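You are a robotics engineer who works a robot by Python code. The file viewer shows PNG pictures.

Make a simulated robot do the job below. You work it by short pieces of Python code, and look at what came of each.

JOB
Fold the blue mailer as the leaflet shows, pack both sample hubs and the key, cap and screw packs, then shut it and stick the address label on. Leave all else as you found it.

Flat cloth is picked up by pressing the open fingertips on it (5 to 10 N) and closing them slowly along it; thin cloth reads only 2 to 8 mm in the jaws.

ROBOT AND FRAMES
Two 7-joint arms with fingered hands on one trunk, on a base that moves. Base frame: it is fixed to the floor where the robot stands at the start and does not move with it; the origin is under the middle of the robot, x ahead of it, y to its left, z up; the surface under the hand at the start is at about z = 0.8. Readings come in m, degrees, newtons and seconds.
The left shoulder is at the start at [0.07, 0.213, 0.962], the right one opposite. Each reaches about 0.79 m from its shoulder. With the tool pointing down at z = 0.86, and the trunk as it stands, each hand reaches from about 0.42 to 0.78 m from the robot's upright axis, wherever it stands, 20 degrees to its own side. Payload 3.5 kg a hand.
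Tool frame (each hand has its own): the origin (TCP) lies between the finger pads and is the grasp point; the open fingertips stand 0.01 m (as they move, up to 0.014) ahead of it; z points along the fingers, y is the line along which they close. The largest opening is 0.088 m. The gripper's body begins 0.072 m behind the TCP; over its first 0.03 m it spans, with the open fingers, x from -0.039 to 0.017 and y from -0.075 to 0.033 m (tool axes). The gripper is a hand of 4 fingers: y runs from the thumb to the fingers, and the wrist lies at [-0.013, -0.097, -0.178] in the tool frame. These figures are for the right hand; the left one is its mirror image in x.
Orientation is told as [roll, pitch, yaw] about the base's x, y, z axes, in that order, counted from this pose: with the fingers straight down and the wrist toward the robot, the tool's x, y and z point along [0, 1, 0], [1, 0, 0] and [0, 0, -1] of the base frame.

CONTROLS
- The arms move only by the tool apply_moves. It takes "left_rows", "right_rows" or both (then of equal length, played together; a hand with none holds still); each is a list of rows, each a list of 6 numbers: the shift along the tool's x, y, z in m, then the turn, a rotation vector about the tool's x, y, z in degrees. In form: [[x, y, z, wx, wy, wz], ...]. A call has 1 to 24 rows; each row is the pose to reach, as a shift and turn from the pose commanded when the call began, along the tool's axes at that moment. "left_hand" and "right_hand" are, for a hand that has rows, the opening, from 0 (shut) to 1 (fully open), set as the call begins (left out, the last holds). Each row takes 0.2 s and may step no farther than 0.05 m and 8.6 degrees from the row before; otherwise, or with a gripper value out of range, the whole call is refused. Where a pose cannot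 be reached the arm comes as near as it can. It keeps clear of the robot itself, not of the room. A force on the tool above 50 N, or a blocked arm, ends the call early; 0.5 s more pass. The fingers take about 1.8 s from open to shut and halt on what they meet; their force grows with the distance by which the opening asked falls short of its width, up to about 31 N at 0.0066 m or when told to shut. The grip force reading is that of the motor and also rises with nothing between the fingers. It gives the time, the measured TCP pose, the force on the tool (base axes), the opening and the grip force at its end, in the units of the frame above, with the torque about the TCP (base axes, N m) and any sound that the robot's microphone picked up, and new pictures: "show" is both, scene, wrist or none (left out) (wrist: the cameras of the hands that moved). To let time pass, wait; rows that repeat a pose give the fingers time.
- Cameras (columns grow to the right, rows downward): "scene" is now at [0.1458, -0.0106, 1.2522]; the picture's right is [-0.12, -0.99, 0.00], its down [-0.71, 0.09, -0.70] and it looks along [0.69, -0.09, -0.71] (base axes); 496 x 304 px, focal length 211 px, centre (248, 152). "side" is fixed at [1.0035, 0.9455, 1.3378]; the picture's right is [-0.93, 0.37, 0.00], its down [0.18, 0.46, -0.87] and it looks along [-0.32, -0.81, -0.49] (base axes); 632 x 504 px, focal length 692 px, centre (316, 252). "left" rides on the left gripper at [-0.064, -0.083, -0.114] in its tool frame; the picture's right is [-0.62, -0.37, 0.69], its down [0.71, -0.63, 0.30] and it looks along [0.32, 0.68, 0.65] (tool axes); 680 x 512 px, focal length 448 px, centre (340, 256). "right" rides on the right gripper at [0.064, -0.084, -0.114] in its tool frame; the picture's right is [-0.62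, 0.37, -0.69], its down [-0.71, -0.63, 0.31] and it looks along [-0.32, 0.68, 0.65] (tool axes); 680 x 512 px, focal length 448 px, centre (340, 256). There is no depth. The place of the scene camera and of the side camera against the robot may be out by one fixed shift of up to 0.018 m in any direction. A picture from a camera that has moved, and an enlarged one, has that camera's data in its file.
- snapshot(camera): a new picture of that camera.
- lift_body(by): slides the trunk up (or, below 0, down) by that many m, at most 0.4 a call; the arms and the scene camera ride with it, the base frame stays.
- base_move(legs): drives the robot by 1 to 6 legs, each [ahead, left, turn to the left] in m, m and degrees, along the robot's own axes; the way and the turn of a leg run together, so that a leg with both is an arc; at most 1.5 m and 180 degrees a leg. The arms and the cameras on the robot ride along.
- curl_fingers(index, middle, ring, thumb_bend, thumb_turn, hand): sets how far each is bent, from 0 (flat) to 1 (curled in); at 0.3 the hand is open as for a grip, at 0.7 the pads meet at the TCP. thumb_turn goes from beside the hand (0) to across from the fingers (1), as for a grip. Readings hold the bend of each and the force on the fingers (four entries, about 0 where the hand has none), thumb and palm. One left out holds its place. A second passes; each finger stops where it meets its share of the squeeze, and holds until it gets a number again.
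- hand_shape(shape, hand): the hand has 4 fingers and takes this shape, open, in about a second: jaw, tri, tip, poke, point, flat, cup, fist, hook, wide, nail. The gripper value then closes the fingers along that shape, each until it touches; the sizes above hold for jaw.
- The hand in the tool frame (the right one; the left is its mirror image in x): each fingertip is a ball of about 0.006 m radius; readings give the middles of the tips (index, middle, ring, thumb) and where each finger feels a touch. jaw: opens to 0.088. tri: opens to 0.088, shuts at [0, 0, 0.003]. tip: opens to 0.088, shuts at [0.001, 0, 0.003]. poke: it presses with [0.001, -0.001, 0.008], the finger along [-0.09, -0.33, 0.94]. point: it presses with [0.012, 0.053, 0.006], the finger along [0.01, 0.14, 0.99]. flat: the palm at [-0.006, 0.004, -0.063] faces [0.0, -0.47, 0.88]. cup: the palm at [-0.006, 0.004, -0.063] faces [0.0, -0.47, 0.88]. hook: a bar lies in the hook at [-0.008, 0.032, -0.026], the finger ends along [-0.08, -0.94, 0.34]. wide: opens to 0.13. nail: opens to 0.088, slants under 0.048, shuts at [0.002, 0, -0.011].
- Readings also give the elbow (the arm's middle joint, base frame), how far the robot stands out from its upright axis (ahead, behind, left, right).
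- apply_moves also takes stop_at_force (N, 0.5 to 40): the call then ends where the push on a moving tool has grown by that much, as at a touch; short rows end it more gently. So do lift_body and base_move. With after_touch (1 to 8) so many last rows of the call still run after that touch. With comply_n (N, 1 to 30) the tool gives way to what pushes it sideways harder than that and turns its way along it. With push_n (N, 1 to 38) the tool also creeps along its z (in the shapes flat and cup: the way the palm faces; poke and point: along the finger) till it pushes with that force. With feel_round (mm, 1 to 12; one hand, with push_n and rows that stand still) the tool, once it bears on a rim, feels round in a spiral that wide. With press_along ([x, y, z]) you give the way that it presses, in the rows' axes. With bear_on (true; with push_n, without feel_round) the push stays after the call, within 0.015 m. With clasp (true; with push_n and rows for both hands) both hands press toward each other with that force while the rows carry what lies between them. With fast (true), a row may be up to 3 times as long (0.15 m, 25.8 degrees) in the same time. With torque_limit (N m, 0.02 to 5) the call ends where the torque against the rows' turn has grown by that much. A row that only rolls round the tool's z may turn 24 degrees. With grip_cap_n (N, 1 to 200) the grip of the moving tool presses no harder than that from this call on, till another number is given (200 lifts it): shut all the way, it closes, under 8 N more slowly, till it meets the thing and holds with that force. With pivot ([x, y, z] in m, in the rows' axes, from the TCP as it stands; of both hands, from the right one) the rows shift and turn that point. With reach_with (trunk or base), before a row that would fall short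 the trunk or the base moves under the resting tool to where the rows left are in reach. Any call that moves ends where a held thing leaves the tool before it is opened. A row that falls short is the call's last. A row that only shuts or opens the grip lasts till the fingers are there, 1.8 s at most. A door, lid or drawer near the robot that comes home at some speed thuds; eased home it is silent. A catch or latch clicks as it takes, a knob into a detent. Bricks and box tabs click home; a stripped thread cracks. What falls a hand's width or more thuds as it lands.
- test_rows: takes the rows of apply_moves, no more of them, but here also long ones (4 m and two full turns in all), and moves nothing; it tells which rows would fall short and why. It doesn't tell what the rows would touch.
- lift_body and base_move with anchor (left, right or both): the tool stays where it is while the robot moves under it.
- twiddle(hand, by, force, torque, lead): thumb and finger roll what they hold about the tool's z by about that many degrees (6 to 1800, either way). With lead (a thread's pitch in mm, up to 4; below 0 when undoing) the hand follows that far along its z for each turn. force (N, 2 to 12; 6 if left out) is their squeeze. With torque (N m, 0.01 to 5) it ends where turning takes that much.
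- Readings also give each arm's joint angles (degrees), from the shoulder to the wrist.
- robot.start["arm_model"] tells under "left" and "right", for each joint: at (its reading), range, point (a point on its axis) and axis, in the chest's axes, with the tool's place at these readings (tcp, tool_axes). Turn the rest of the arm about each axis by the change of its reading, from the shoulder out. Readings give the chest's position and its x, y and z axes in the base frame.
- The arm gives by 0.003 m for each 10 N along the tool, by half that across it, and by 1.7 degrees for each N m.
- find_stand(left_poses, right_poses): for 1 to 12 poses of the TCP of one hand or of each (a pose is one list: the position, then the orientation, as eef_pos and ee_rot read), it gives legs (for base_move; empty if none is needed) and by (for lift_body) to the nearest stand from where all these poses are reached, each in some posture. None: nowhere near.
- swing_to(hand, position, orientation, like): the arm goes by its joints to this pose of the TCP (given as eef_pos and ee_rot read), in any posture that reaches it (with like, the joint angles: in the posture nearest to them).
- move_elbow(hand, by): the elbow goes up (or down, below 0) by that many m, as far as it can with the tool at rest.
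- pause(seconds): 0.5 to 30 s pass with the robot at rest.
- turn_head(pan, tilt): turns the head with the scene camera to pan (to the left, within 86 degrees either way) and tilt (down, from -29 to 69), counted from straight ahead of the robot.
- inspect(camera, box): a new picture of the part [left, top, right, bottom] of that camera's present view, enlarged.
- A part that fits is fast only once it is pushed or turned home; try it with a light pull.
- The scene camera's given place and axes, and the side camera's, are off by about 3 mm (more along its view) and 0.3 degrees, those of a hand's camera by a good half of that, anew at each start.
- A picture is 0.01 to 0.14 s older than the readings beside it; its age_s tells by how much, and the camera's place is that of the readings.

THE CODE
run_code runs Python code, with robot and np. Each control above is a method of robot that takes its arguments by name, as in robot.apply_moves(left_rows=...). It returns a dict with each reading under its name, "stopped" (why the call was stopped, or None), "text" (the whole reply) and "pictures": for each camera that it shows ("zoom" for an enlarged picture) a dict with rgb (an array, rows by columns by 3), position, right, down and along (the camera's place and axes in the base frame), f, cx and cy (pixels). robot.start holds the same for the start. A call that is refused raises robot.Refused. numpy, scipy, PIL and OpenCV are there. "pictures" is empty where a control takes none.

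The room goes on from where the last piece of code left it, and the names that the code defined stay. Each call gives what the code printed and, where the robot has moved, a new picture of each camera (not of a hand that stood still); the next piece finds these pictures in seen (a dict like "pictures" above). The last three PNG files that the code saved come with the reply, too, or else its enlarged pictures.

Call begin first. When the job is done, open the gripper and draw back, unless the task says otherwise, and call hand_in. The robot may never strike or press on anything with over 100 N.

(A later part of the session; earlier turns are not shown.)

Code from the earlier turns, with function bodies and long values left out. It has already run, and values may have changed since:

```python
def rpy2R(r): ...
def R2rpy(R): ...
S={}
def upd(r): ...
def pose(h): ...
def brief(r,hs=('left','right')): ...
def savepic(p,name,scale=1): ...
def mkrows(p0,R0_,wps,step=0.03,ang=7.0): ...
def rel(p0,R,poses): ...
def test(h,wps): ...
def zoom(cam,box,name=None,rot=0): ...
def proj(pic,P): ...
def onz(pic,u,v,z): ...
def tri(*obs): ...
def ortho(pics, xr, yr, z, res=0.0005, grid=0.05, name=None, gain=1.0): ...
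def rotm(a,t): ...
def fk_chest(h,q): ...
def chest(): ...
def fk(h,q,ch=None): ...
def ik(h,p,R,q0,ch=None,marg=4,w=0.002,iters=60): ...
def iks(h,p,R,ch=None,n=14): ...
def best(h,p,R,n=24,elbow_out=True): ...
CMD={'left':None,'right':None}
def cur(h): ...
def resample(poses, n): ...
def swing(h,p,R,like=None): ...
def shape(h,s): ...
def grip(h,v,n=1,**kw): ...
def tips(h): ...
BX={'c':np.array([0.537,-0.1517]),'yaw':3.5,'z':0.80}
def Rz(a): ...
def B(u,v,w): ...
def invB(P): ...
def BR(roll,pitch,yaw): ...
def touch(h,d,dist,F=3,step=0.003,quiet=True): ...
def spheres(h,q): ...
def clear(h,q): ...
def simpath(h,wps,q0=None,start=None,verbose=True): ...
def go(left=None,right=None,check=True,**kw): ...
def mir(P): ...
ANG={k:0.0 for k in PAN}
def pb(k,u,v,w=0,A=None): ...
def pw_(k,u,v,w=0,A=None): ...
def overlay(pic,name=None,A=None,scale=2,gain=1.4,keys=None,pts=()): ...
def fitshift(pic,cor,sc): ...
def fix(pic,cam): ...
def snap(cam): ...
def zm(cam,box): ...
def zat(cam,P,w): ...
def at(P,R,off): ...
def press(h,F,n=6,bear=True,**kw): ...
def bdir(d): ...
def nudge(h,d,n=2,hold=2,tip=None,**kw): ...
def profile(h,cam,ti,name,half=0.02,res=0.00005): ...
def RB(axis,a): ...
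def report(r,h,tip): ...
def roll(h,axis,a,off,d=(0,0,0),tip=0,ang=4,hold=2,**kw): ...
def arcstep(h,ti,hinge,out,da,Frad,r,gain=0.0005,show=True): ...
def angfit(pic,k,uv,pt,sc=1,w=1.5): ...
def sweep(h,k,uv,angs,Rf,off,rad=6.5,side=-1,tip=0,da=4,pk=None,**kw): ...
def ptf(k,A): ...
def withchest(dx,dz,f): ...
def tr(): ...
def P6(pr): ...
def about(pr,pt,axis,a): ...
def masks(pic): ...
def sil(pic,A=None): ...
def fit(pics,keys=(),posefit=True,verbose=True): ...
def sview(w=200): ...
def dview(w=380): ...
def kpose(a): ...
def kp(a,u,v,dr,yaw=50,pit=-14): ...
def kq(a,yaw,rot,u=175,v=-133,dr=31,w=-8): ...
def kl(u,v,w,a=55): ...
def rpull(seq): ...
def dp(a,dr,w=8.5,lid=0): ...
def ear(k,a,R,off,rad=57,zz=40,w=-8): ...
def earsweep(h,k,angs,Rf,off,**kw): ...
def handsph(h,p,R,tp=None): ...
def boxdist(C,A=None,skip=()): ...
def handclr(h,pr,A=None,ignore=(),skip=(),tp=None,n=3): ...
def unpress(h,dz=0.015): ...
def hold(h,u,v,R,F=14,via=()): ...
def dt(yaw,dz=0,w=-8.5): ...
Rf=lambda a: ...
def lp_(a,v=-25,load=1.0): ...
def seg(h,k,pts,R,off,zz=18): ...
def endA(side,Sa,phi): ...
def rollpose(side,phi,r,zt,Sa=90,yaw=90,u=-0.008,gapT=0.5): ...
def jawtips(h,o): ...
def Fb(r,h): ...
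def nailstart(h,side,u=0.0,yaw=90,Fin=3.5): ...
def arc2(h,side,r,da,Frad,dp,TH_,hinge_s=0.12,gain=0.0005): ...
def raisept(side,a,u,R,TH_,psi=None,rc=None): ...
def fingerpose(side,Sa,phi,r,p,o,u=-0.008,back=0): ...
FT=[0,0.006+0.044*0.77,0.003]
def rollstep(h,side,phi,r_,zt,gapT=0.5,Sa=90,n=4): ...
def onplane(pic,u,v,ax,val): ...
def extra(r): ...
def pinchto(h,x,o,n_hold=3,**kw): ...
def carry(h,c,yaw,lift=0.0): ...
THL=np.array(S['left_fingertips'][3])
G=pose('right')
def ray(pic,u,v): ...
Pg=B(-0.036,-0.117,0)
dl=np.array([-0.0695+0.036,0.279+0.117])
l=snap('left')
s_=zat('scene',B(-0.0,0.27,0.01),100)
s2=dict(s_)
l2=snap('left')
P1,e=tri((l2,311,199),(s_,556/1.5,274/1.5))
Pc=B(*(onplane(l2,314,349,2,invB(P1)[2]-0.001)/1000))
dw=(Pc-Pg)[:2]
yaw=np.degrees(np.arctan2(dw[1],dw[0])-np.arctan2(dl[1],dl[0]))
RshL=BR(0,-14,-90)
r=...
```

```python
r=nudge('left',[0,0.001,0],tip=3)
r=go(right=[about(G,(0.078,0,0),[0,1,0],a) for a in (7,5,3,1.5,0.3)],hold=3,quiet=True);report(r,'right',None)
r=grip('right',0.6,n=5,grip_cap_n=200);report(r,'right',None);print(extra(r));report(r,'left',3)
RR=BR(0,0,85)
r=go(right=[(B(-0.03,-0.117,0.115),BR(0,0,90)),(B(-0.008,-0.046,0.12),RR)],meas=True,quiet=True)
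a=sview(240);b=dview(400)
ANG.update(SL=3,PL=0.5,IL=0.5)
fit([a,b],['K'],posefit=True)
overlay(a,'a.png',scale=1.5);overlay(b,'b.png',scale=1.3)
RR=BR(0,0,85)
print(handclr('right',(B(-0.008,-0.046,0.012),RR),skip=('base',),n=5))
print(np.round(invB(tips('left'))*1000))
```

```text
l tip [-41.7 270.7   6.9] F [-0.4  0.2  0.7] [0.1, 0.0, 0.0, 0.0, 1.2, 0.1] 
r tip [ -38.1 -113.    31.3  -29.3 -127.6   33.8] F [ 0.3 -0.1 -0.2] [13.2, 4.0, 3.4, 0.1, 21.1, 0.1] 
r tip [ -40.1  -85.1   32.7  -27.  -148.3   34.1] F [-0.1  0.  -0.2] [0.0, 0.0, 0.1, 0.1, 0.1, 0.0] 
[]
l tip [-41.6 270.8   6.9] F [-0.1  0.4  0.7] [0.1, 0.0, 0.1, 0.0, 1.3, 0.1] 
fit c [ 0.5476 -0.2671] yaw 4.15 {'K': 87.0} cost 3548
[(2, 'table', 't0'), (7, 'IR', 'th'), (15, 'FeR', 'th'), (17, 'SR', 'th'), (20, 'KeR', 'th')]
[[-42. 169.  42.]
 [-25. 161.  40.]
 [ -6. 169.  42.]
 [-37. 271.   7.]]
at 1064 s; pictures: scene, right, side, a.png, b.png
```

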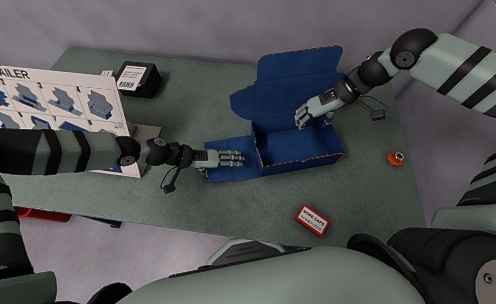

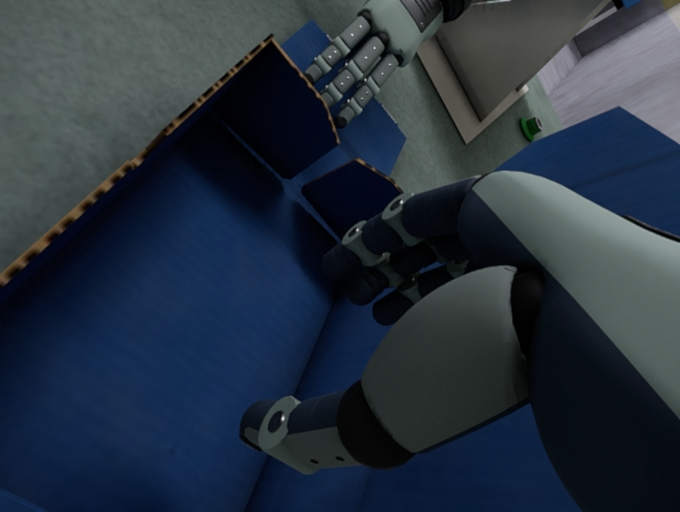

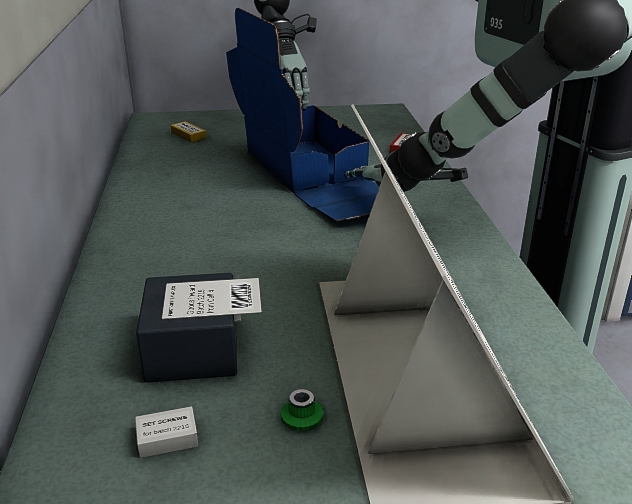

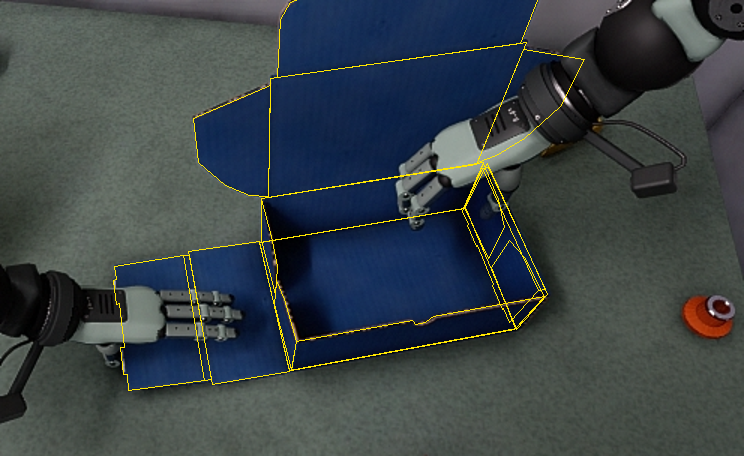

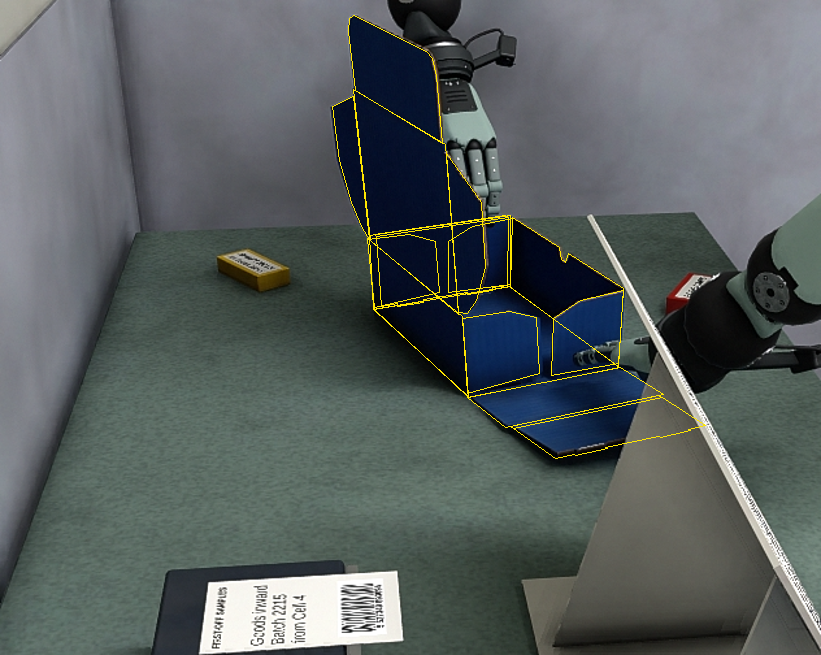

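```python
hold('right',-0.008,-0.04,RR,F=16,via=[(B(-0.008,-0.04,0.10),RR)])
r=nudge('left',[0,0,0],tip=3)
if r['stopped']: press('right',16,n=4)
THL=np.array(S['left_fingertips'][3]);RshL=BR(0,-14,-90)
prev=3;CMD['left']=None
for a,u in ((7,-0.038),(12,-0.038),(18,-0.038),(26,-0.036),(36,-0.033),(48,-0.028),(60,-0.024),(72,-0.02),(82,-0.016),(90,-0.014)):
    r=go(left=[raisept('L',x,u,RshL,THL) for x in np.linspace(prev,a,4)[1:]],hold=2,quiet=True,step=0.01);prev=a;print(a,end=' ');report(r,'left',3)
    if r['stopped'] or S['left_finger forces'][4]<0.15 or S['left_finger forces'][4]>4: break
ANG.update(endA('L',prev,23))
a=sview(240);overlay(a,'a.png',scale=1.5);overlay(snap('right'),'b.png',scale=1.3,gain=2,keys=['SL','PL','IL','KeL','FeL'])
```

```text
t 1069.0 stopped: None
  right [0.5443, -0.3065, 0.8121] [0.1, -0.1, 89.1] F [0.3, -0.3, 15.6] gap 0.0396 ff [9.7, 0.0, 0.0, 0.0, 5.2, 0.0] q [88.2, 61.8, 69.2, 97.6, 42.9, -24.3, -135.9]
   right joints allow a turn about the tool's z of: [90.0, -120.0] | stops so far: 1
l tip [-37.6 269.7   5.2] F [-0.1  0.   0.3] [0.1, 0.0, 0.0, 0.1, 1.0, 0.1] 
7 l tip [-38.2 270.5  19.6] F [-0.3  0.  -0.4] [0.0, 0.1, 0.0, 0.0, 0.5, 0.0] 
12 l tip [-39.3 266.9  38.2] F [-0.2  0.6 -0.9] [0.0, 0.0, 0.0, 0.0, 0.7, 0.0] 
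18 l tip [-38.4 258.8  57.5] F [-0.   0.8 -1.1] [0.1, 0.0, 0.0, 0.1, 1.0, 0.0] 
26 l tip [-37.9 244.2  80.3] F [ 0.1  1.  -0.4] [0.0, 0.0, 0.0, 0.0, 1.2, 0.1] 
36 l tip [-35.7 225.7  97.3] F [-0.1  1.2  0.2] [0.0, 0.0, 0.0, 0.1, 1.1, 0.0] 
48 l tip [-33.3 202.2 114.7] F [ 0.2  1.3 -0.3] [0.0, 0.1, 0.0, 0.0, 1.2, 0.0] 
60 l tip [-30.  178.8 129.3] F [ 0.3  0.9 -0.8] [0.0, 0.1, 0.0, 0.0, 0.9, 0.1] 
72 l tip [-26.7 150.6 138.9] F [ 0.3  1.1 -0.4] [0.1, 0.0, 0.0, 0.1, 0.8, 0.0] 
82 l tip [-25.  126.6 142.3] F [-0.1  1.1  0.1] [0.1, 0.0, 0.0, 0.1, 0.8, 0.0] 
90 l tip [-23.  107.2 139.8] F [0.1 2.  0. ] [0.0, 0.0, 0.0, 0.0, 1.3, 0.0]
at 1083 s; pictures: scene, right, left, side, a.png, b.png
```

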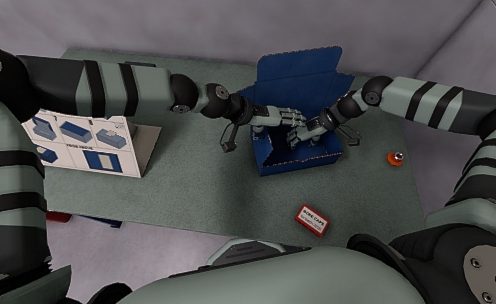

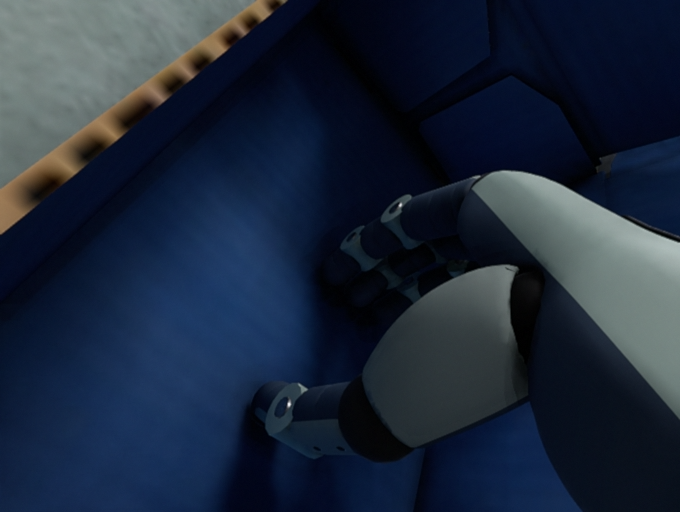

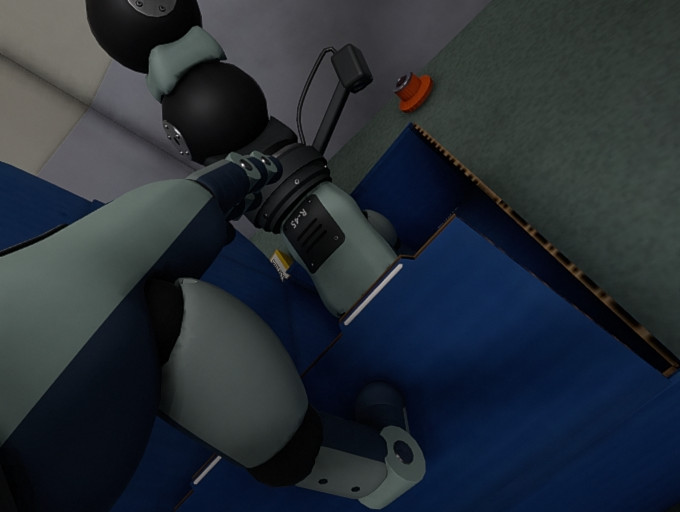

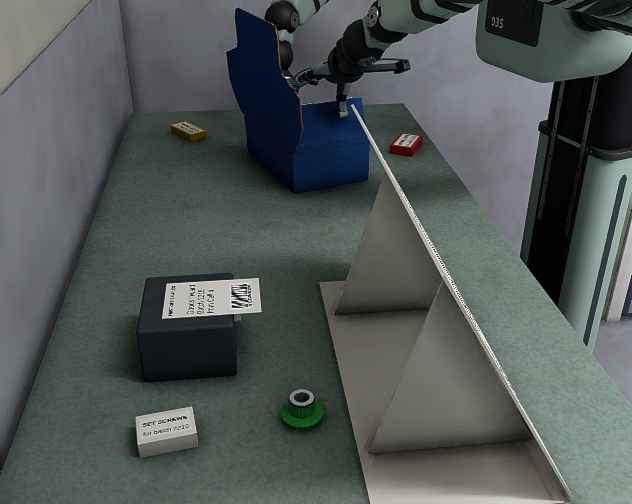

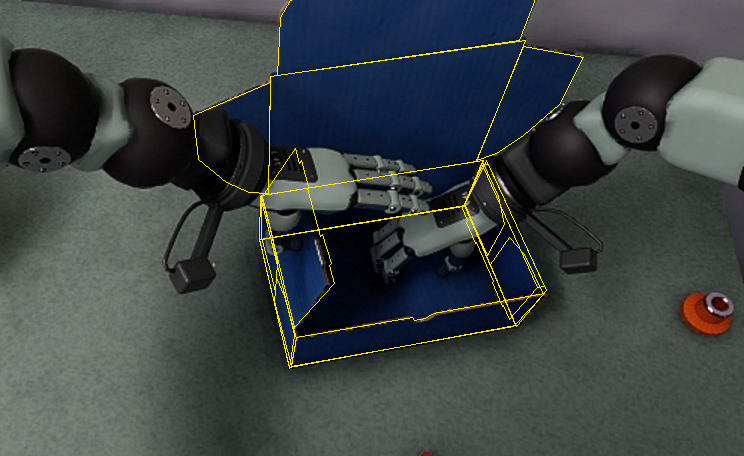

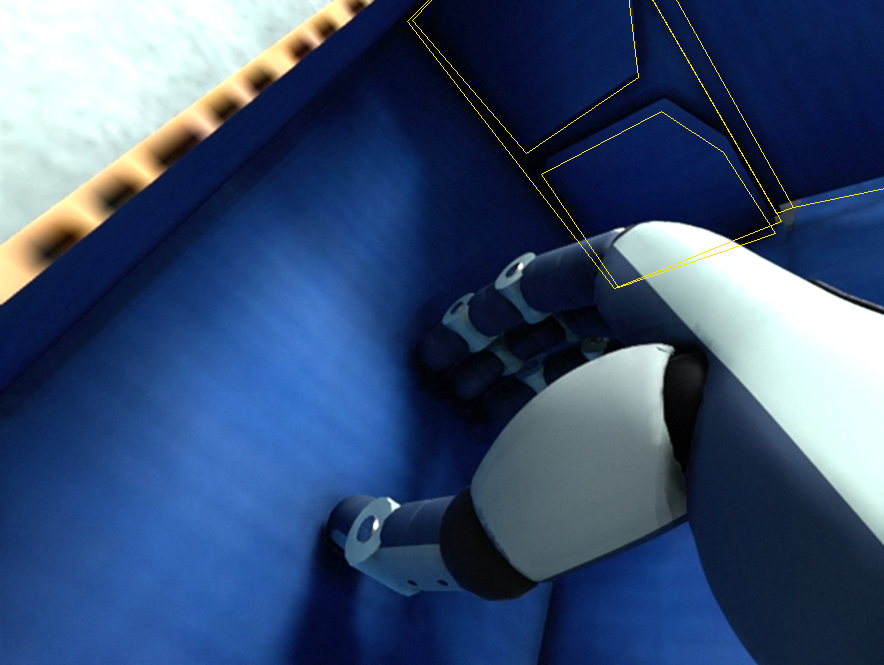

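```python
w=[raisept('L',a,-0.012,RshL,THL,psi=p_,rc=53) for a,p_ in ((85,18),(78,12),(70,5),(62,0),(54,0),(46,0))]
r=go(left=w,hold=2,quiet=True,step=0.01,meas=True);report(r,'left',3)
ANG.update(endA('L',60,2))
a=sview(240);b=dview(400);fit([a,b],['SL'],posefit=True)
p,R=pose('left');print(handclr('left',(p,R)),R2rpy(R))
out=[(p+bdir([0,0.005,0.03]),R),at(B(-0.008,0.275,0.16),BR(0,-25,-90),THL)]
r=go(left=out,quiet=True,meas=True);report(r,'left',3)
shape('left','jaw');grip('left',0.77,n=4);print(S['left_fingertips'])
w=[at(B(-0.008,0.232,0.16),BR(0,-35,-90),FT),fingerpose('L',60,4,48,-42,0.77,back=18)]
r=go(left=w,quiet=True,step=0.02,meas=True,hold=2);report(r,'left',1)
CMD['left']=None
w2=[fingerpose('L',Sa,phi,r_,p_,0.77) for Sa,phi,r_,p_ in ((60,4,47,-43),(70,12,46,-48),(80,20,46,-53),(90,26,46,-57),(90,38,47,-57))]
for x in w2:
    r=go(left=[x],quiet=True,step=0.008,hold=2);report(r,'left',1)
    if r['stopped'] or sum(S['left_finger forces'])>5: break
ANG.update(endA('L',90,38))
a=sview(240);b=dview(400);fit([a,b],[],posefit=True);overlay(a,'a.png',scale=1.5)
```

```text
l tip [ -5.  222.6  99.4] F [0.3 0.2 0.1] [0.1, 0.1, 0.0, 0.1, 0.0, 0.1] 
fit c [ 0.5471 -0.2674] yaw 4.26 {'SL': 57.5} cost 3292
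[(26, 'IL', 'th'), (49, 'DL', 't2'), (50, 'lid', 't2')] [  0.3 -13.7 -85.6]
l tip [ -8.5 275.4 160.5] F [0.  0.6 1.3] [0.0, 0.1, 0.1, 0.1, 0.1, 0.0] 
[[-0.0053, 0.0397, 0.0029], [0.009, 0.04, 0.0027], [0.0228, 0.0407, 0.0], [-0.0001, -0.0399, 0.0022]]
l tip [  3.4 208.6 106.2] F [ 0.1  0.  -0. ] [0.1, 0.1, 0.0, 0.0, 0.1, 0.0] 
l tip [  0.2 190.  116.6] F [ 0.2 -0.1 -0.1] [0.1, 0.1, 0.0, 0.0, 0.0, 0.0] 
l tip [ -0.3 163.7 126.8] F [-0.2  0.2  0. ] [0.1, 0.2, 0.1, 0.1, 0.0, 0.0] 
l tip [ -1.2 133.4 133.9] F [-0.2  0.5  0.4] [0.6, 0.1, 0.0, 0.0, 0.0, 0.0] 
l tip [ -2.9 106.7 131.3] F [0.3 1.3 0. ] [0.3, 1.3, 0.0, 0.0, 0.0, 0.1] 
l tip [ -3.3  95.7 129.7] F [-0.   2.2  0.4] [0.1, 1.7, 0.0, 0.1, 0.0, 0.0] 
fit c [ 0.5463 -0.2679] yaw 4.05 {} cost 3684
at 1098 s; pictures: scene, left, side, a.png
```

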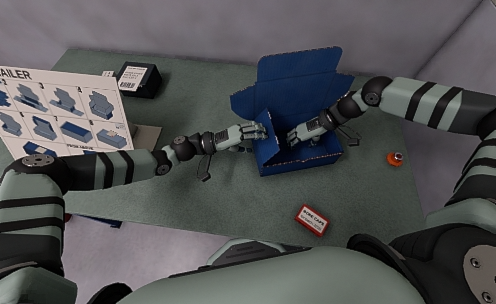

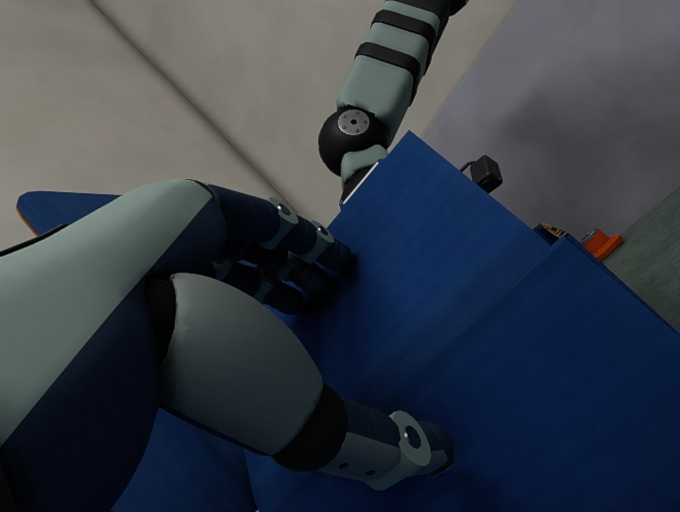

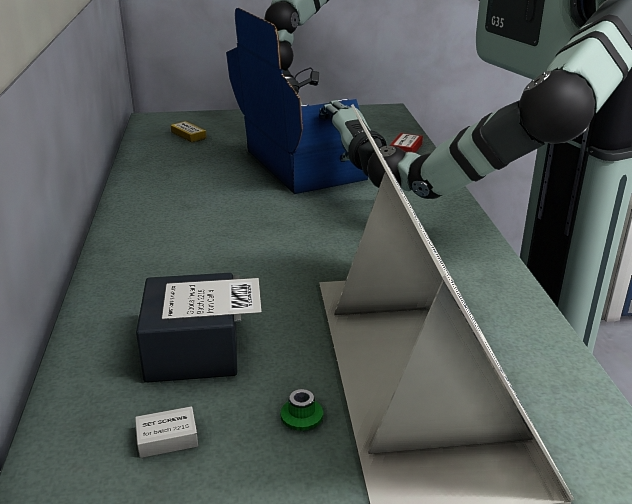

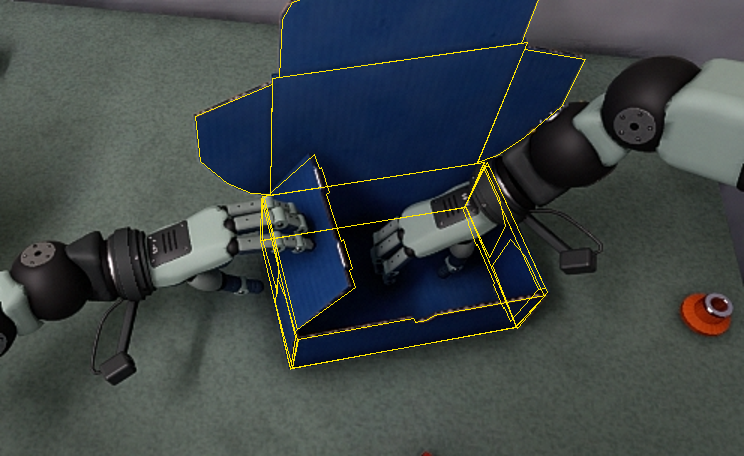

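```python
for i,(phi,r_,zt) in enumerate([(50,48,55),(65,52,58),(80,54,60),(95,54,60),(110,54,58),(125,54,50),(140,55,40),(152,58,28)]):
    if i in (2,5): CMD['left']=None
    r=rollstep('left','L',phi,r_,zt,gapT=1.5 if phi<110 else 0.5)
    if r['stopped'] or max(S['left_finger forces'])>8: break
ANG.update(endA('L',90,phi))
a=sview(240);b=dview(400);fit([a,b],['K'],posefit=True);overlay(a,'a.png',scale=1.5);overlay(snap('right'),'b.png',scale=1.3,gain=2.5,keys=['SL','PL','IL','base'])
```

```text
50 o 0.77 fing [ -3.   85.9 126.3] thumb [-15.7 131.7  60.5] F [0.3 2.4 1.2] [0.0, 1.8, 0.0, 0.0, 0.1, 0.0] None []
65 o 0.77 fing [ -1.7  73.4 116.2] thumb [-14.5 131.   62.7] F [-0.6  1.6  0.9] [0.0, 2.1, 0.0, 0.0, 0.1, 0.1] None []
80 o 0.75 fing [  2.5  65.3 106.3] thumb [ -9.9 132.3  64.8] F [-0.4  0.6  1.9] [0.1, 2.0, 0.0, 0.0, 0.0, 0.0] None []
95 o 0.72 fing [ 3.6 62.6 88.5] thumb [ -9.1 135.1  63. ] F [-0.1  0.6  1.7] [0.0, 1.7, 0.0, 0.0, 0.0, 0.0] None []
110 o 0.66 fing [ 4.1 60.8 74.6] thumb [ -9.2 130.1  62.5] F [-0.2  0.   1.5] [0.0, 1.4, 0.0, 0.0, 0.1, 0.1] None []
125 o 0.60 fing [ 1.6 62.4 61.5] thumb [-10.8 130.5  53.7] F [-0.2 -0.2  1.8] [0.4, 1.1, 0.0, 0.1, 0.0, 0.0] None []
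140 o 0.52 fing [ 2.1 74.4 46.9] thumb [ -9.  125.7  43.2] F [-0.6 -1.1  1.7] [1.3, 1.3, 0.1, 0.1, 1.5, 0.1] None []
152 o 0.45 fing [ 2.2 76.9 34. ] thumb [ -9.5 128.3  30.1] F [-0.5 -1.1  2.2] [0.9, 1.2, 0.5, 0.1, 0.0, 0.1] None []
fit c [ 0.5471 -0.2687] yaw 3.90 {'K': 87.3} cost 3120
at 1110 s; pictures: scene, left, side, a.png, b.png
```

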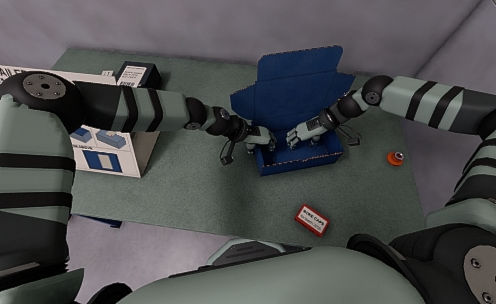

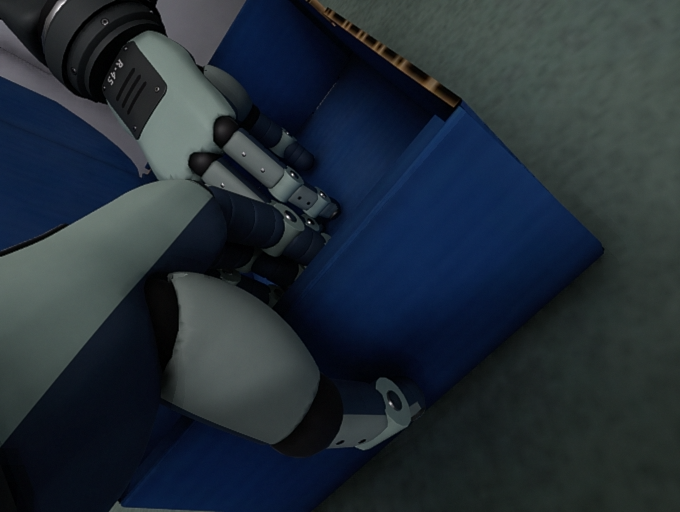

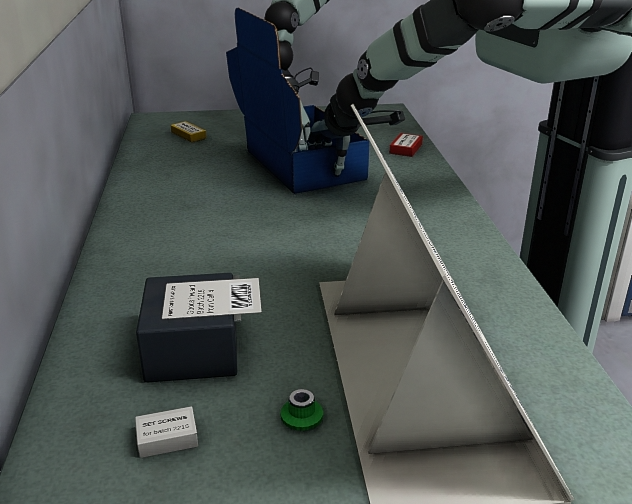

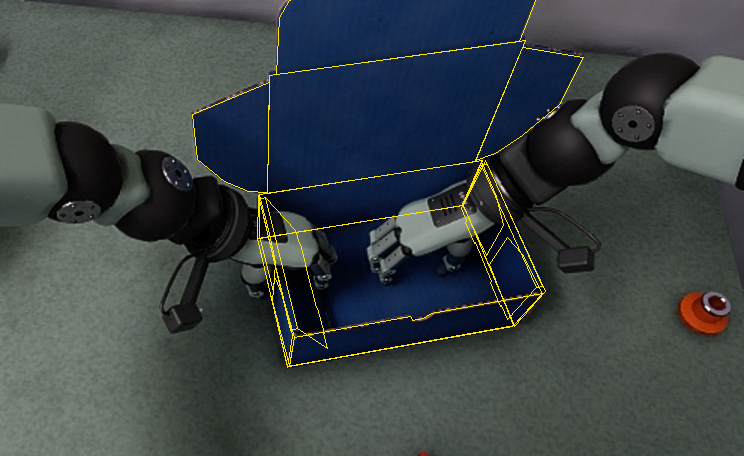

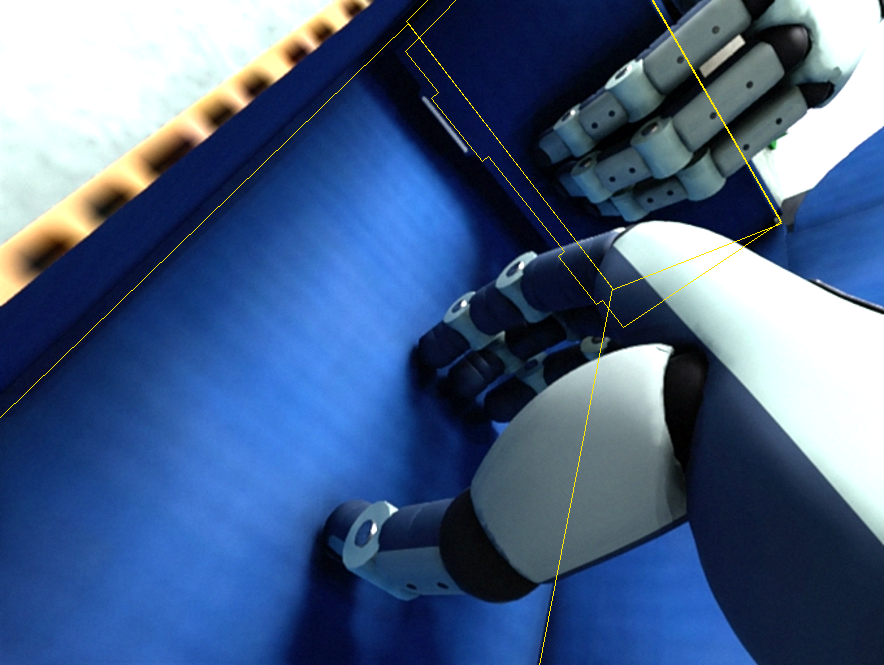

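```python
Rm90=BR(0,0,-90);CMD['left']=None
for s_,o,z_ in ((0.1065,0.38,0.027),(0.1095,0.31,0.025),(0.1115,0.24,0.025),(0.1135,0.17,0.025),(0.115,0.12,0.025)):
    r=pinchto('left',(B(-0.008,s_,z_),Rm90),o)
    if r['stopped'] or 'click' in r['text']: break
z=zm('right',[230,0,470,180]);z['rgb']=np.clip(z['rgb']*3.0,0,255).astype(np.uint8);savepic(z,'a.png',1)
```

```text
o 0.38 fing [ 2.1 83.7 25.8] thumb [ -9.5 124.   27.3] F [-0.6  1.8  2.1] [0.9, 0.6, 0.1, 0.1, 1.4, 0.0] gap 0.03 []
o 0.31 fing [ 2.8 87.4 24.2] thumb [ -6.9 123.3  24.7] F [-0.5 -0.2  3.1] [2.1, 1.3, 0.1, 0.0, 2.1, 0.1] gap 0.0265 []
o 0.24 fing [ 2.  95.2 23.2] thumb [ -8.3 123.1  25.6] F [-0.4  0.4  1.4] [3.3, 1.2, 0.6, 0.0, 5.5, 0.1] gap 0.0216 []
o 0.17 fing [  3.3 103.7  22.7] thumb [ -6.2 121.8  23.9] F [-0.8  2.3  0.7] [1.9, 0.9, 0.1, 0.0, 5.2, 0.0] gap 0.0139 ['heard: click, click, click, click']
at 1115 s; pictures: scene, left, side, a.png
```

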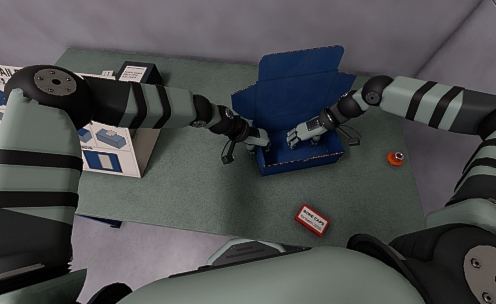

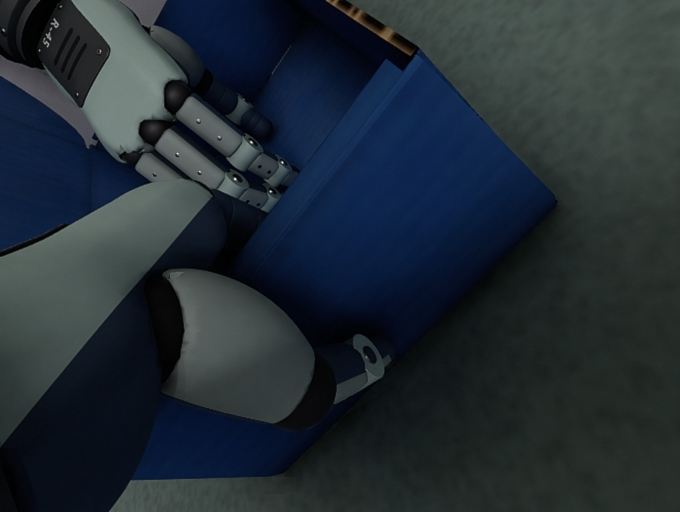

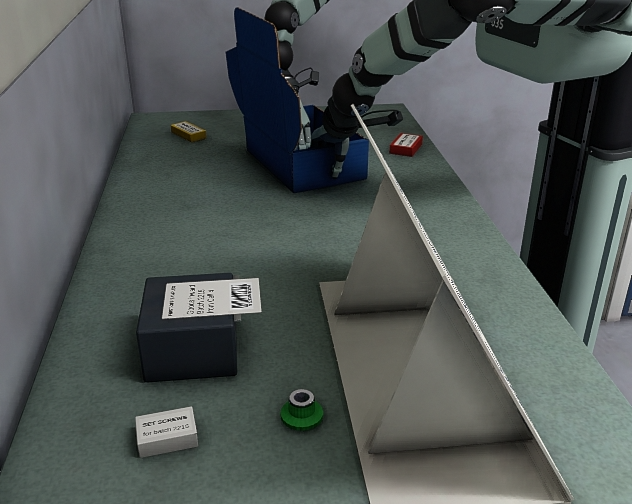

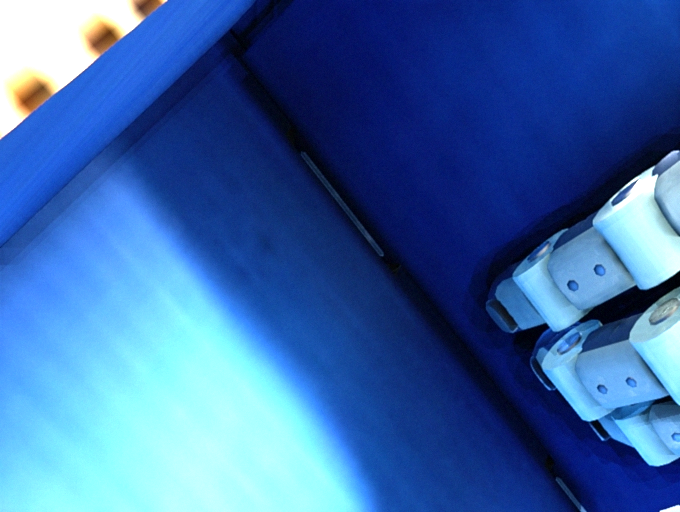

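```python
r=pinchto('left',(B(-0.008,0.1145,0.024),Rm90),0.115)
r=pinchto('left',(B(-0.008,0.1145,0.025),Rm90),0.24)
r=pinchto('left',(B(-0.008,0.1145,0.025),Rm90),0.5,n_hold=4)
z=zm('right',[230,0,470,180]);z['rgb']=np.clip(z['rgb']*3.0,0,255).astype(np.uint8);savepic(z,'a.png',1)
r=go(left=[(B(-0.008,0.1145,0.12),Rm90)],quiet=True);report(r,'left',0)
ANG.update(SL=90,PL=90,IL=90,KeL=90,FeL=90)
unpress('right');r=go(right=[(B(-0.008,-0.04,0.12),RR),(B(-0.02,-0.115,0.13),BR(0,0,90))],meas=True,quiet=True)
l=snap('left');rr_=snap('right')
for pic,nm,sg in ((l,'b.png',-1),(rr_,'c.png',1)):
    z=zat('left' if sg<0 else 'right',B(0,sg*0.113,0.004),200);z['rgb']=np.clip(z['rgb']*2.5,0,255).astype(np.uint8);savepic(z,nm,1)
```

```text
o 0.12 fing [  3.  103.7  22.4] thumb [ -6.4 121.9  23.6] F [0.3 0.9 0.9] [6.5, 2.4, 1.7, 0.0, 11.1, 0.0] gap 0.0129 []
o 0.24 fing [ 3.5 99.5 21.6] thumb [ -7.  130.7  22.1] F [ 0.1  0.2 -0.2] [0.1, 0.0, 0.1, 0.0, 0.0, 0.0] gap 0.0191 []
o 0.50 fing [ 3.8 87.6 21.9] thumb [ -7.4 142.7  21.6] F [-0.   0.2 -0.1] [0.0, 0.1, 0.1, 0.1, 0.0, 0.0] gap 0.0423 []
l tip [-11.7  86.5 116.8] F [ 0.3 -0.3 -0.7] [0.0, 0.1, 0.0, 0.0, 0.0, 0.0] 
!! stop/short
t 1122.6 stopped: stopped in row 3 (right hand): the held thing left the tool; the commanded pose is now the measured one
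  right [0.5429, -0.3091, 0.8161] [0.3, -0.1, 89.0] F [0.2, 0.6, -0.6] gap 0.0527 ff [0.0, 0.0, 0.0, 0.1, 0.0, 0.0] q [89.5, 62.8, 68.9, 99.0, 43.8, -24.2, -135.4]
   right joints allow a turn about the tool's z of: [90.0, -120.0] | stops so far: 1 | stopped in row 3 (right hand): the held thing left the tool; the commanded pose is now the measured one
at 1125 s; pictures: scene, right, left, side, a.png, b.png, c.png
```

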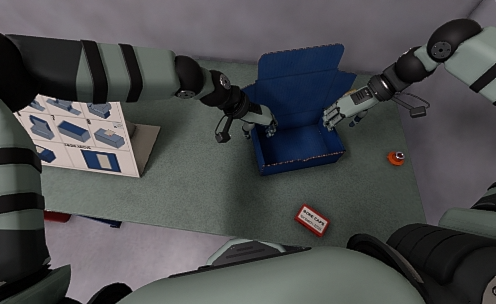

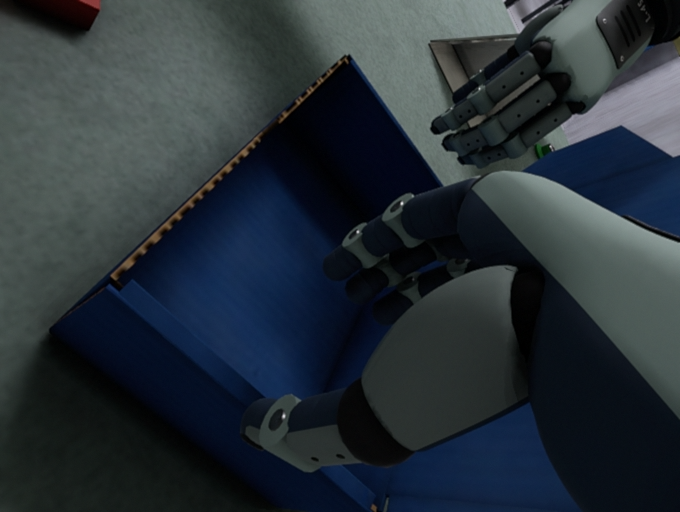

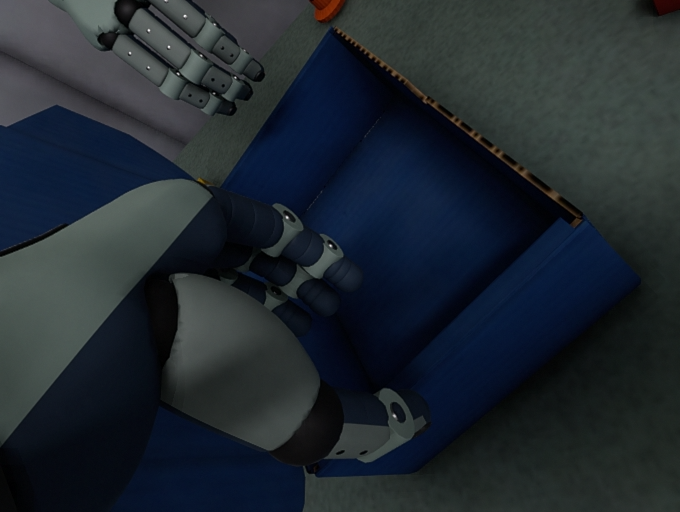

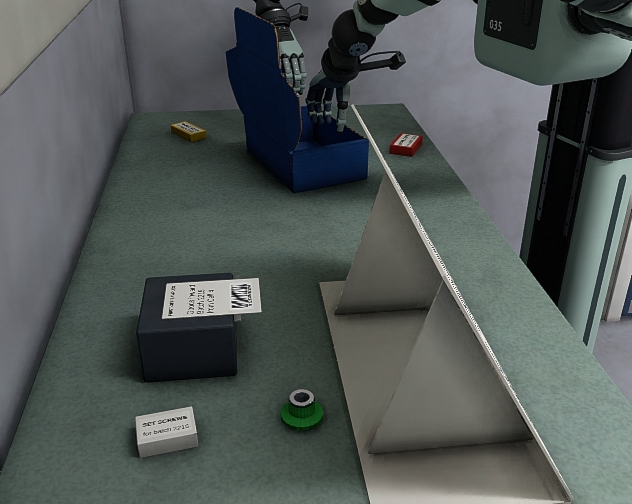

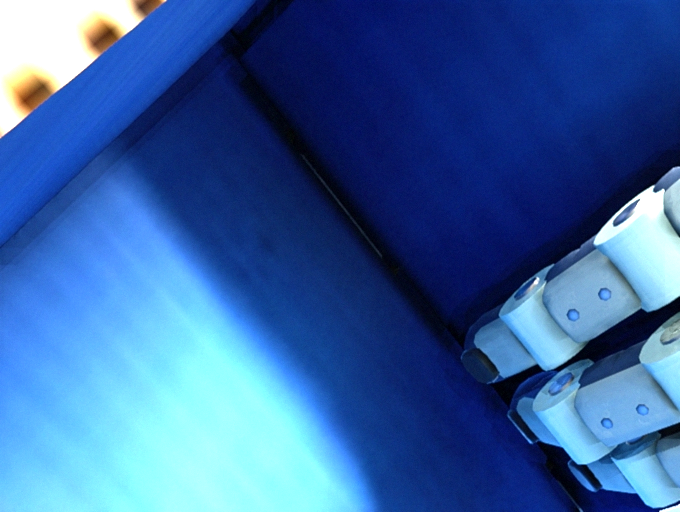

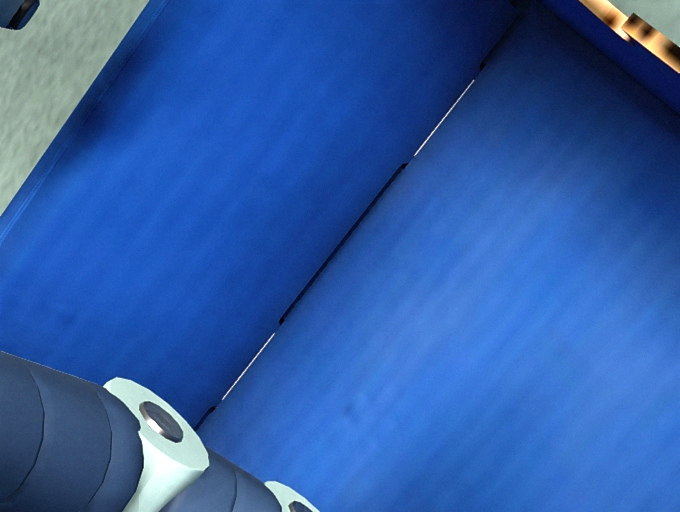

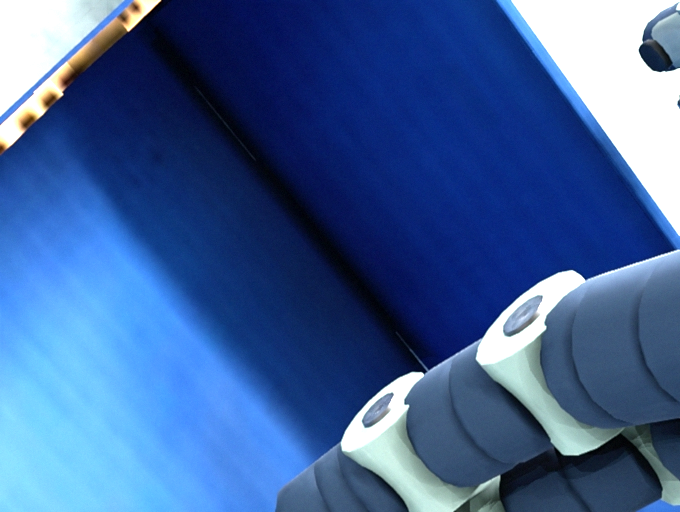

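```python
r=go(left=[(B(-0.03,0.2,0.17),Rm90)],right=[(B(-0.03,-0.16,0.19),BR(0,0,90))],quiet=True,meas=True)
a=sview(240);b=dview(400);fit([a,b],['K','lid'],posefit=True)
def br(p,g=2.0):
    q=dict(p);q['rgb']=np.clip(p['rgb']*g,0,255).astype(np.uint8);return q
zR=zat('scene',np.array([0.32,-0.285,0.81]),60);savepic(br(zR),'a.png',1.5)
zO=zat('scene',np.array([0.47,-0.61,0.81]),50);savepic(br(zO),'b.png',1.5)
zRs=zat('side',np.array([0.32,-0.285,0.81]),90);savepic(br(zRs),'c.png',1.2)
```

```text
fit c [ 0.5479 -0.2711] yaw 4.02 {'K': 87.3, 'lid': -0.5} cost 1151
at 1127 s; pictures: scene, right, left, side, a.png, b.png, c.png
```

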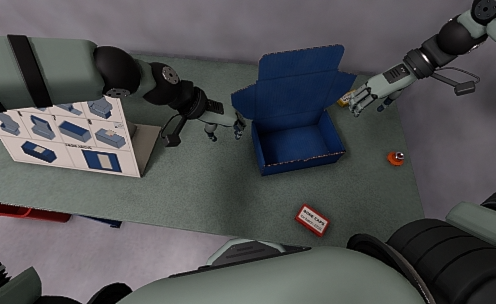

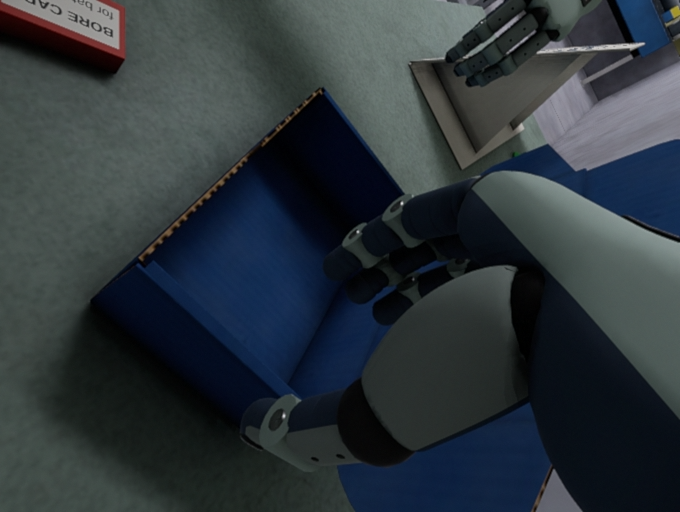

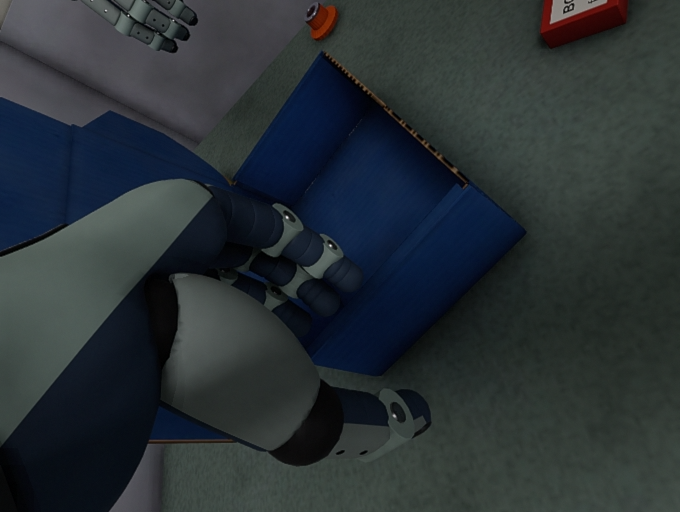

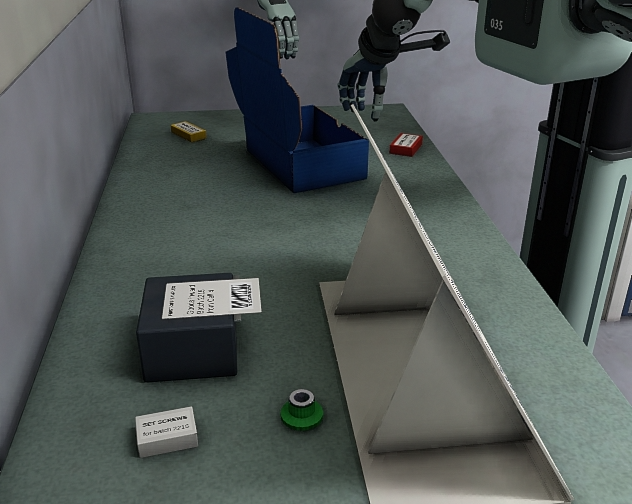

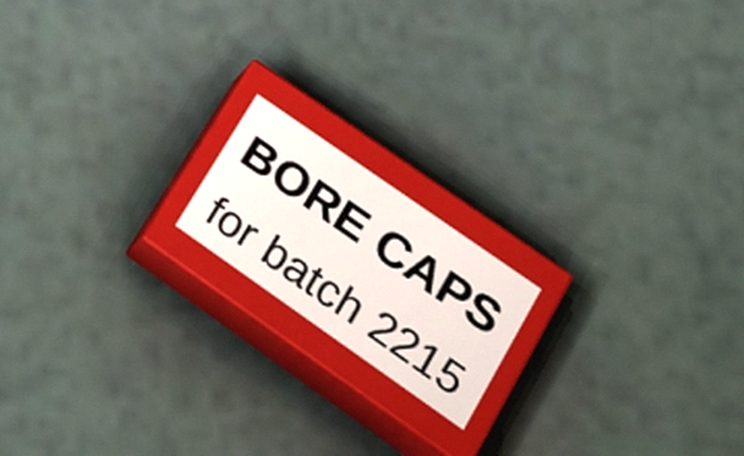

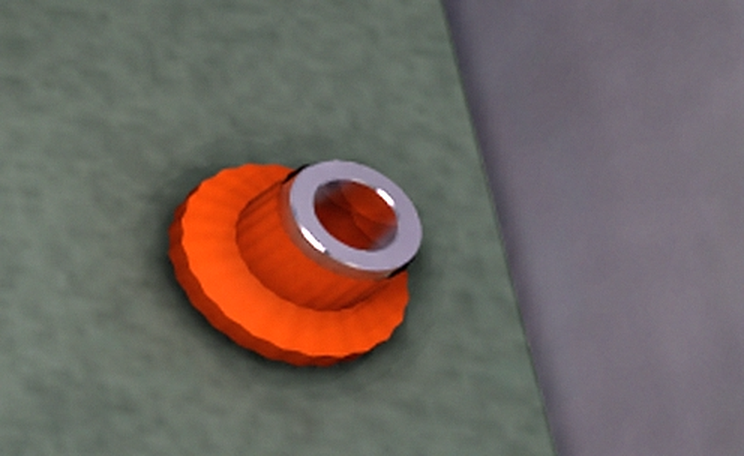

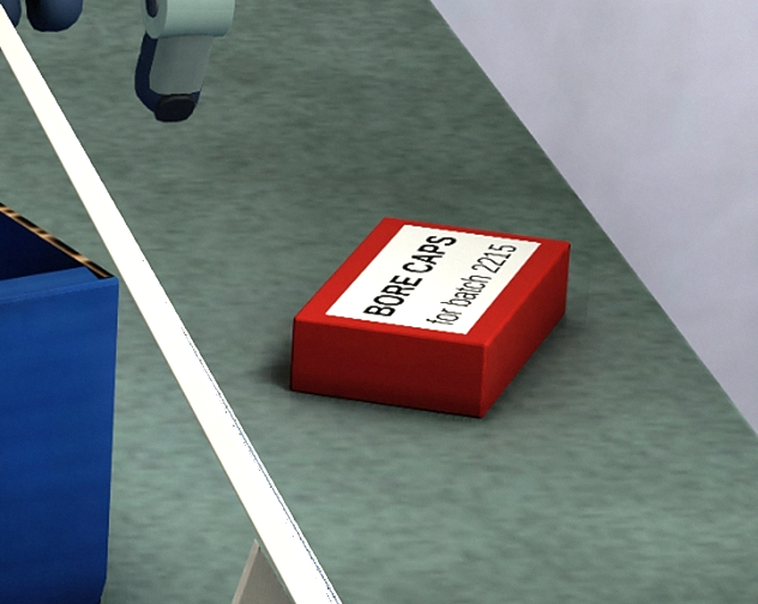

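```python
pr=[]
for ps,pd in (((258,62),(293,320)),((140,236),(484,344)),((572,276),(386,218))):
    P,e=tri((zR,ps[0]/1.5,ps[1]/1.5),(zRs,pd[0]/1.2,pd[1]/1.2));pr.append(P);print(np.round(P,4),np.round(e,4))
wv=pr[1]-pr[0];lv=pr[2]-pr[0];print('W',np.linalg.norm(wv),'L',np.linalg.norm(lv),'ang L',np.degrees(np.arctan2(lv[1],lv[0])),'ang W',np.degrees(np.arctan2(wv[1],wv[0])),'c',(pr[1]+pr[2])/2)
print('base corner',onz(zRs,483/1.2,417/1.2,0.8))
for nm,p_,zz in (('flange L',(172,240),0.806),('flange R',(409,295),0.806),('flange far',(245,163),0.806),('flange near',(315,358),0.806),('top c',(356,215),0.83),('top c',(356,215),0.835)):
    print(nm,onz(zO,p_[0]/1.5,p_[1]/1.5,zz))
zY=zat('side',np.array([0.73,-0.53,0.81]),70);savepic(br(zY),'a.png',1.2)
zG=zat('side',np.array([0.806,0.41,0.81]),90);savepic(br(zG),'b.png',1.2)
zW=zat('side',np.array([0.95,0.39,0.81]),100);savepic(br(zW,1.5),'c.png',1.2)
```

```text
[ 0.3584 -0.2634  0.819 ] [0.0007 0.0007]
[ 0.3238 -0.228   0.8203] [0.0005 0.0005]
[ 0.3037 -0.3197  0.8199] [0.0011 0.0011]
W 0.04955281573342694 L 0.0784803731585853 ang L -134.20511011757102 ang W 134.26863259740603 c [ 0.3138 -0.2738  0.8201]
base corner [ 0.3211 -0.2298  0.8   ]
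flange L [ 0.4762 -0.5684  0.806 ]
flange R [ 0.4573 -0.6138  0.806 ]
flange far [ 0.4925 -0.5926  0.806 ]
flange near [ 0.4455 -0.5868  0.806 ]
top c [ 0.4674 -0.5905  0.83  ]
top c [ 0.4654 -0.5862  0.835 ]
at 1127 s; pictures: a.png, b.png, c.png
```

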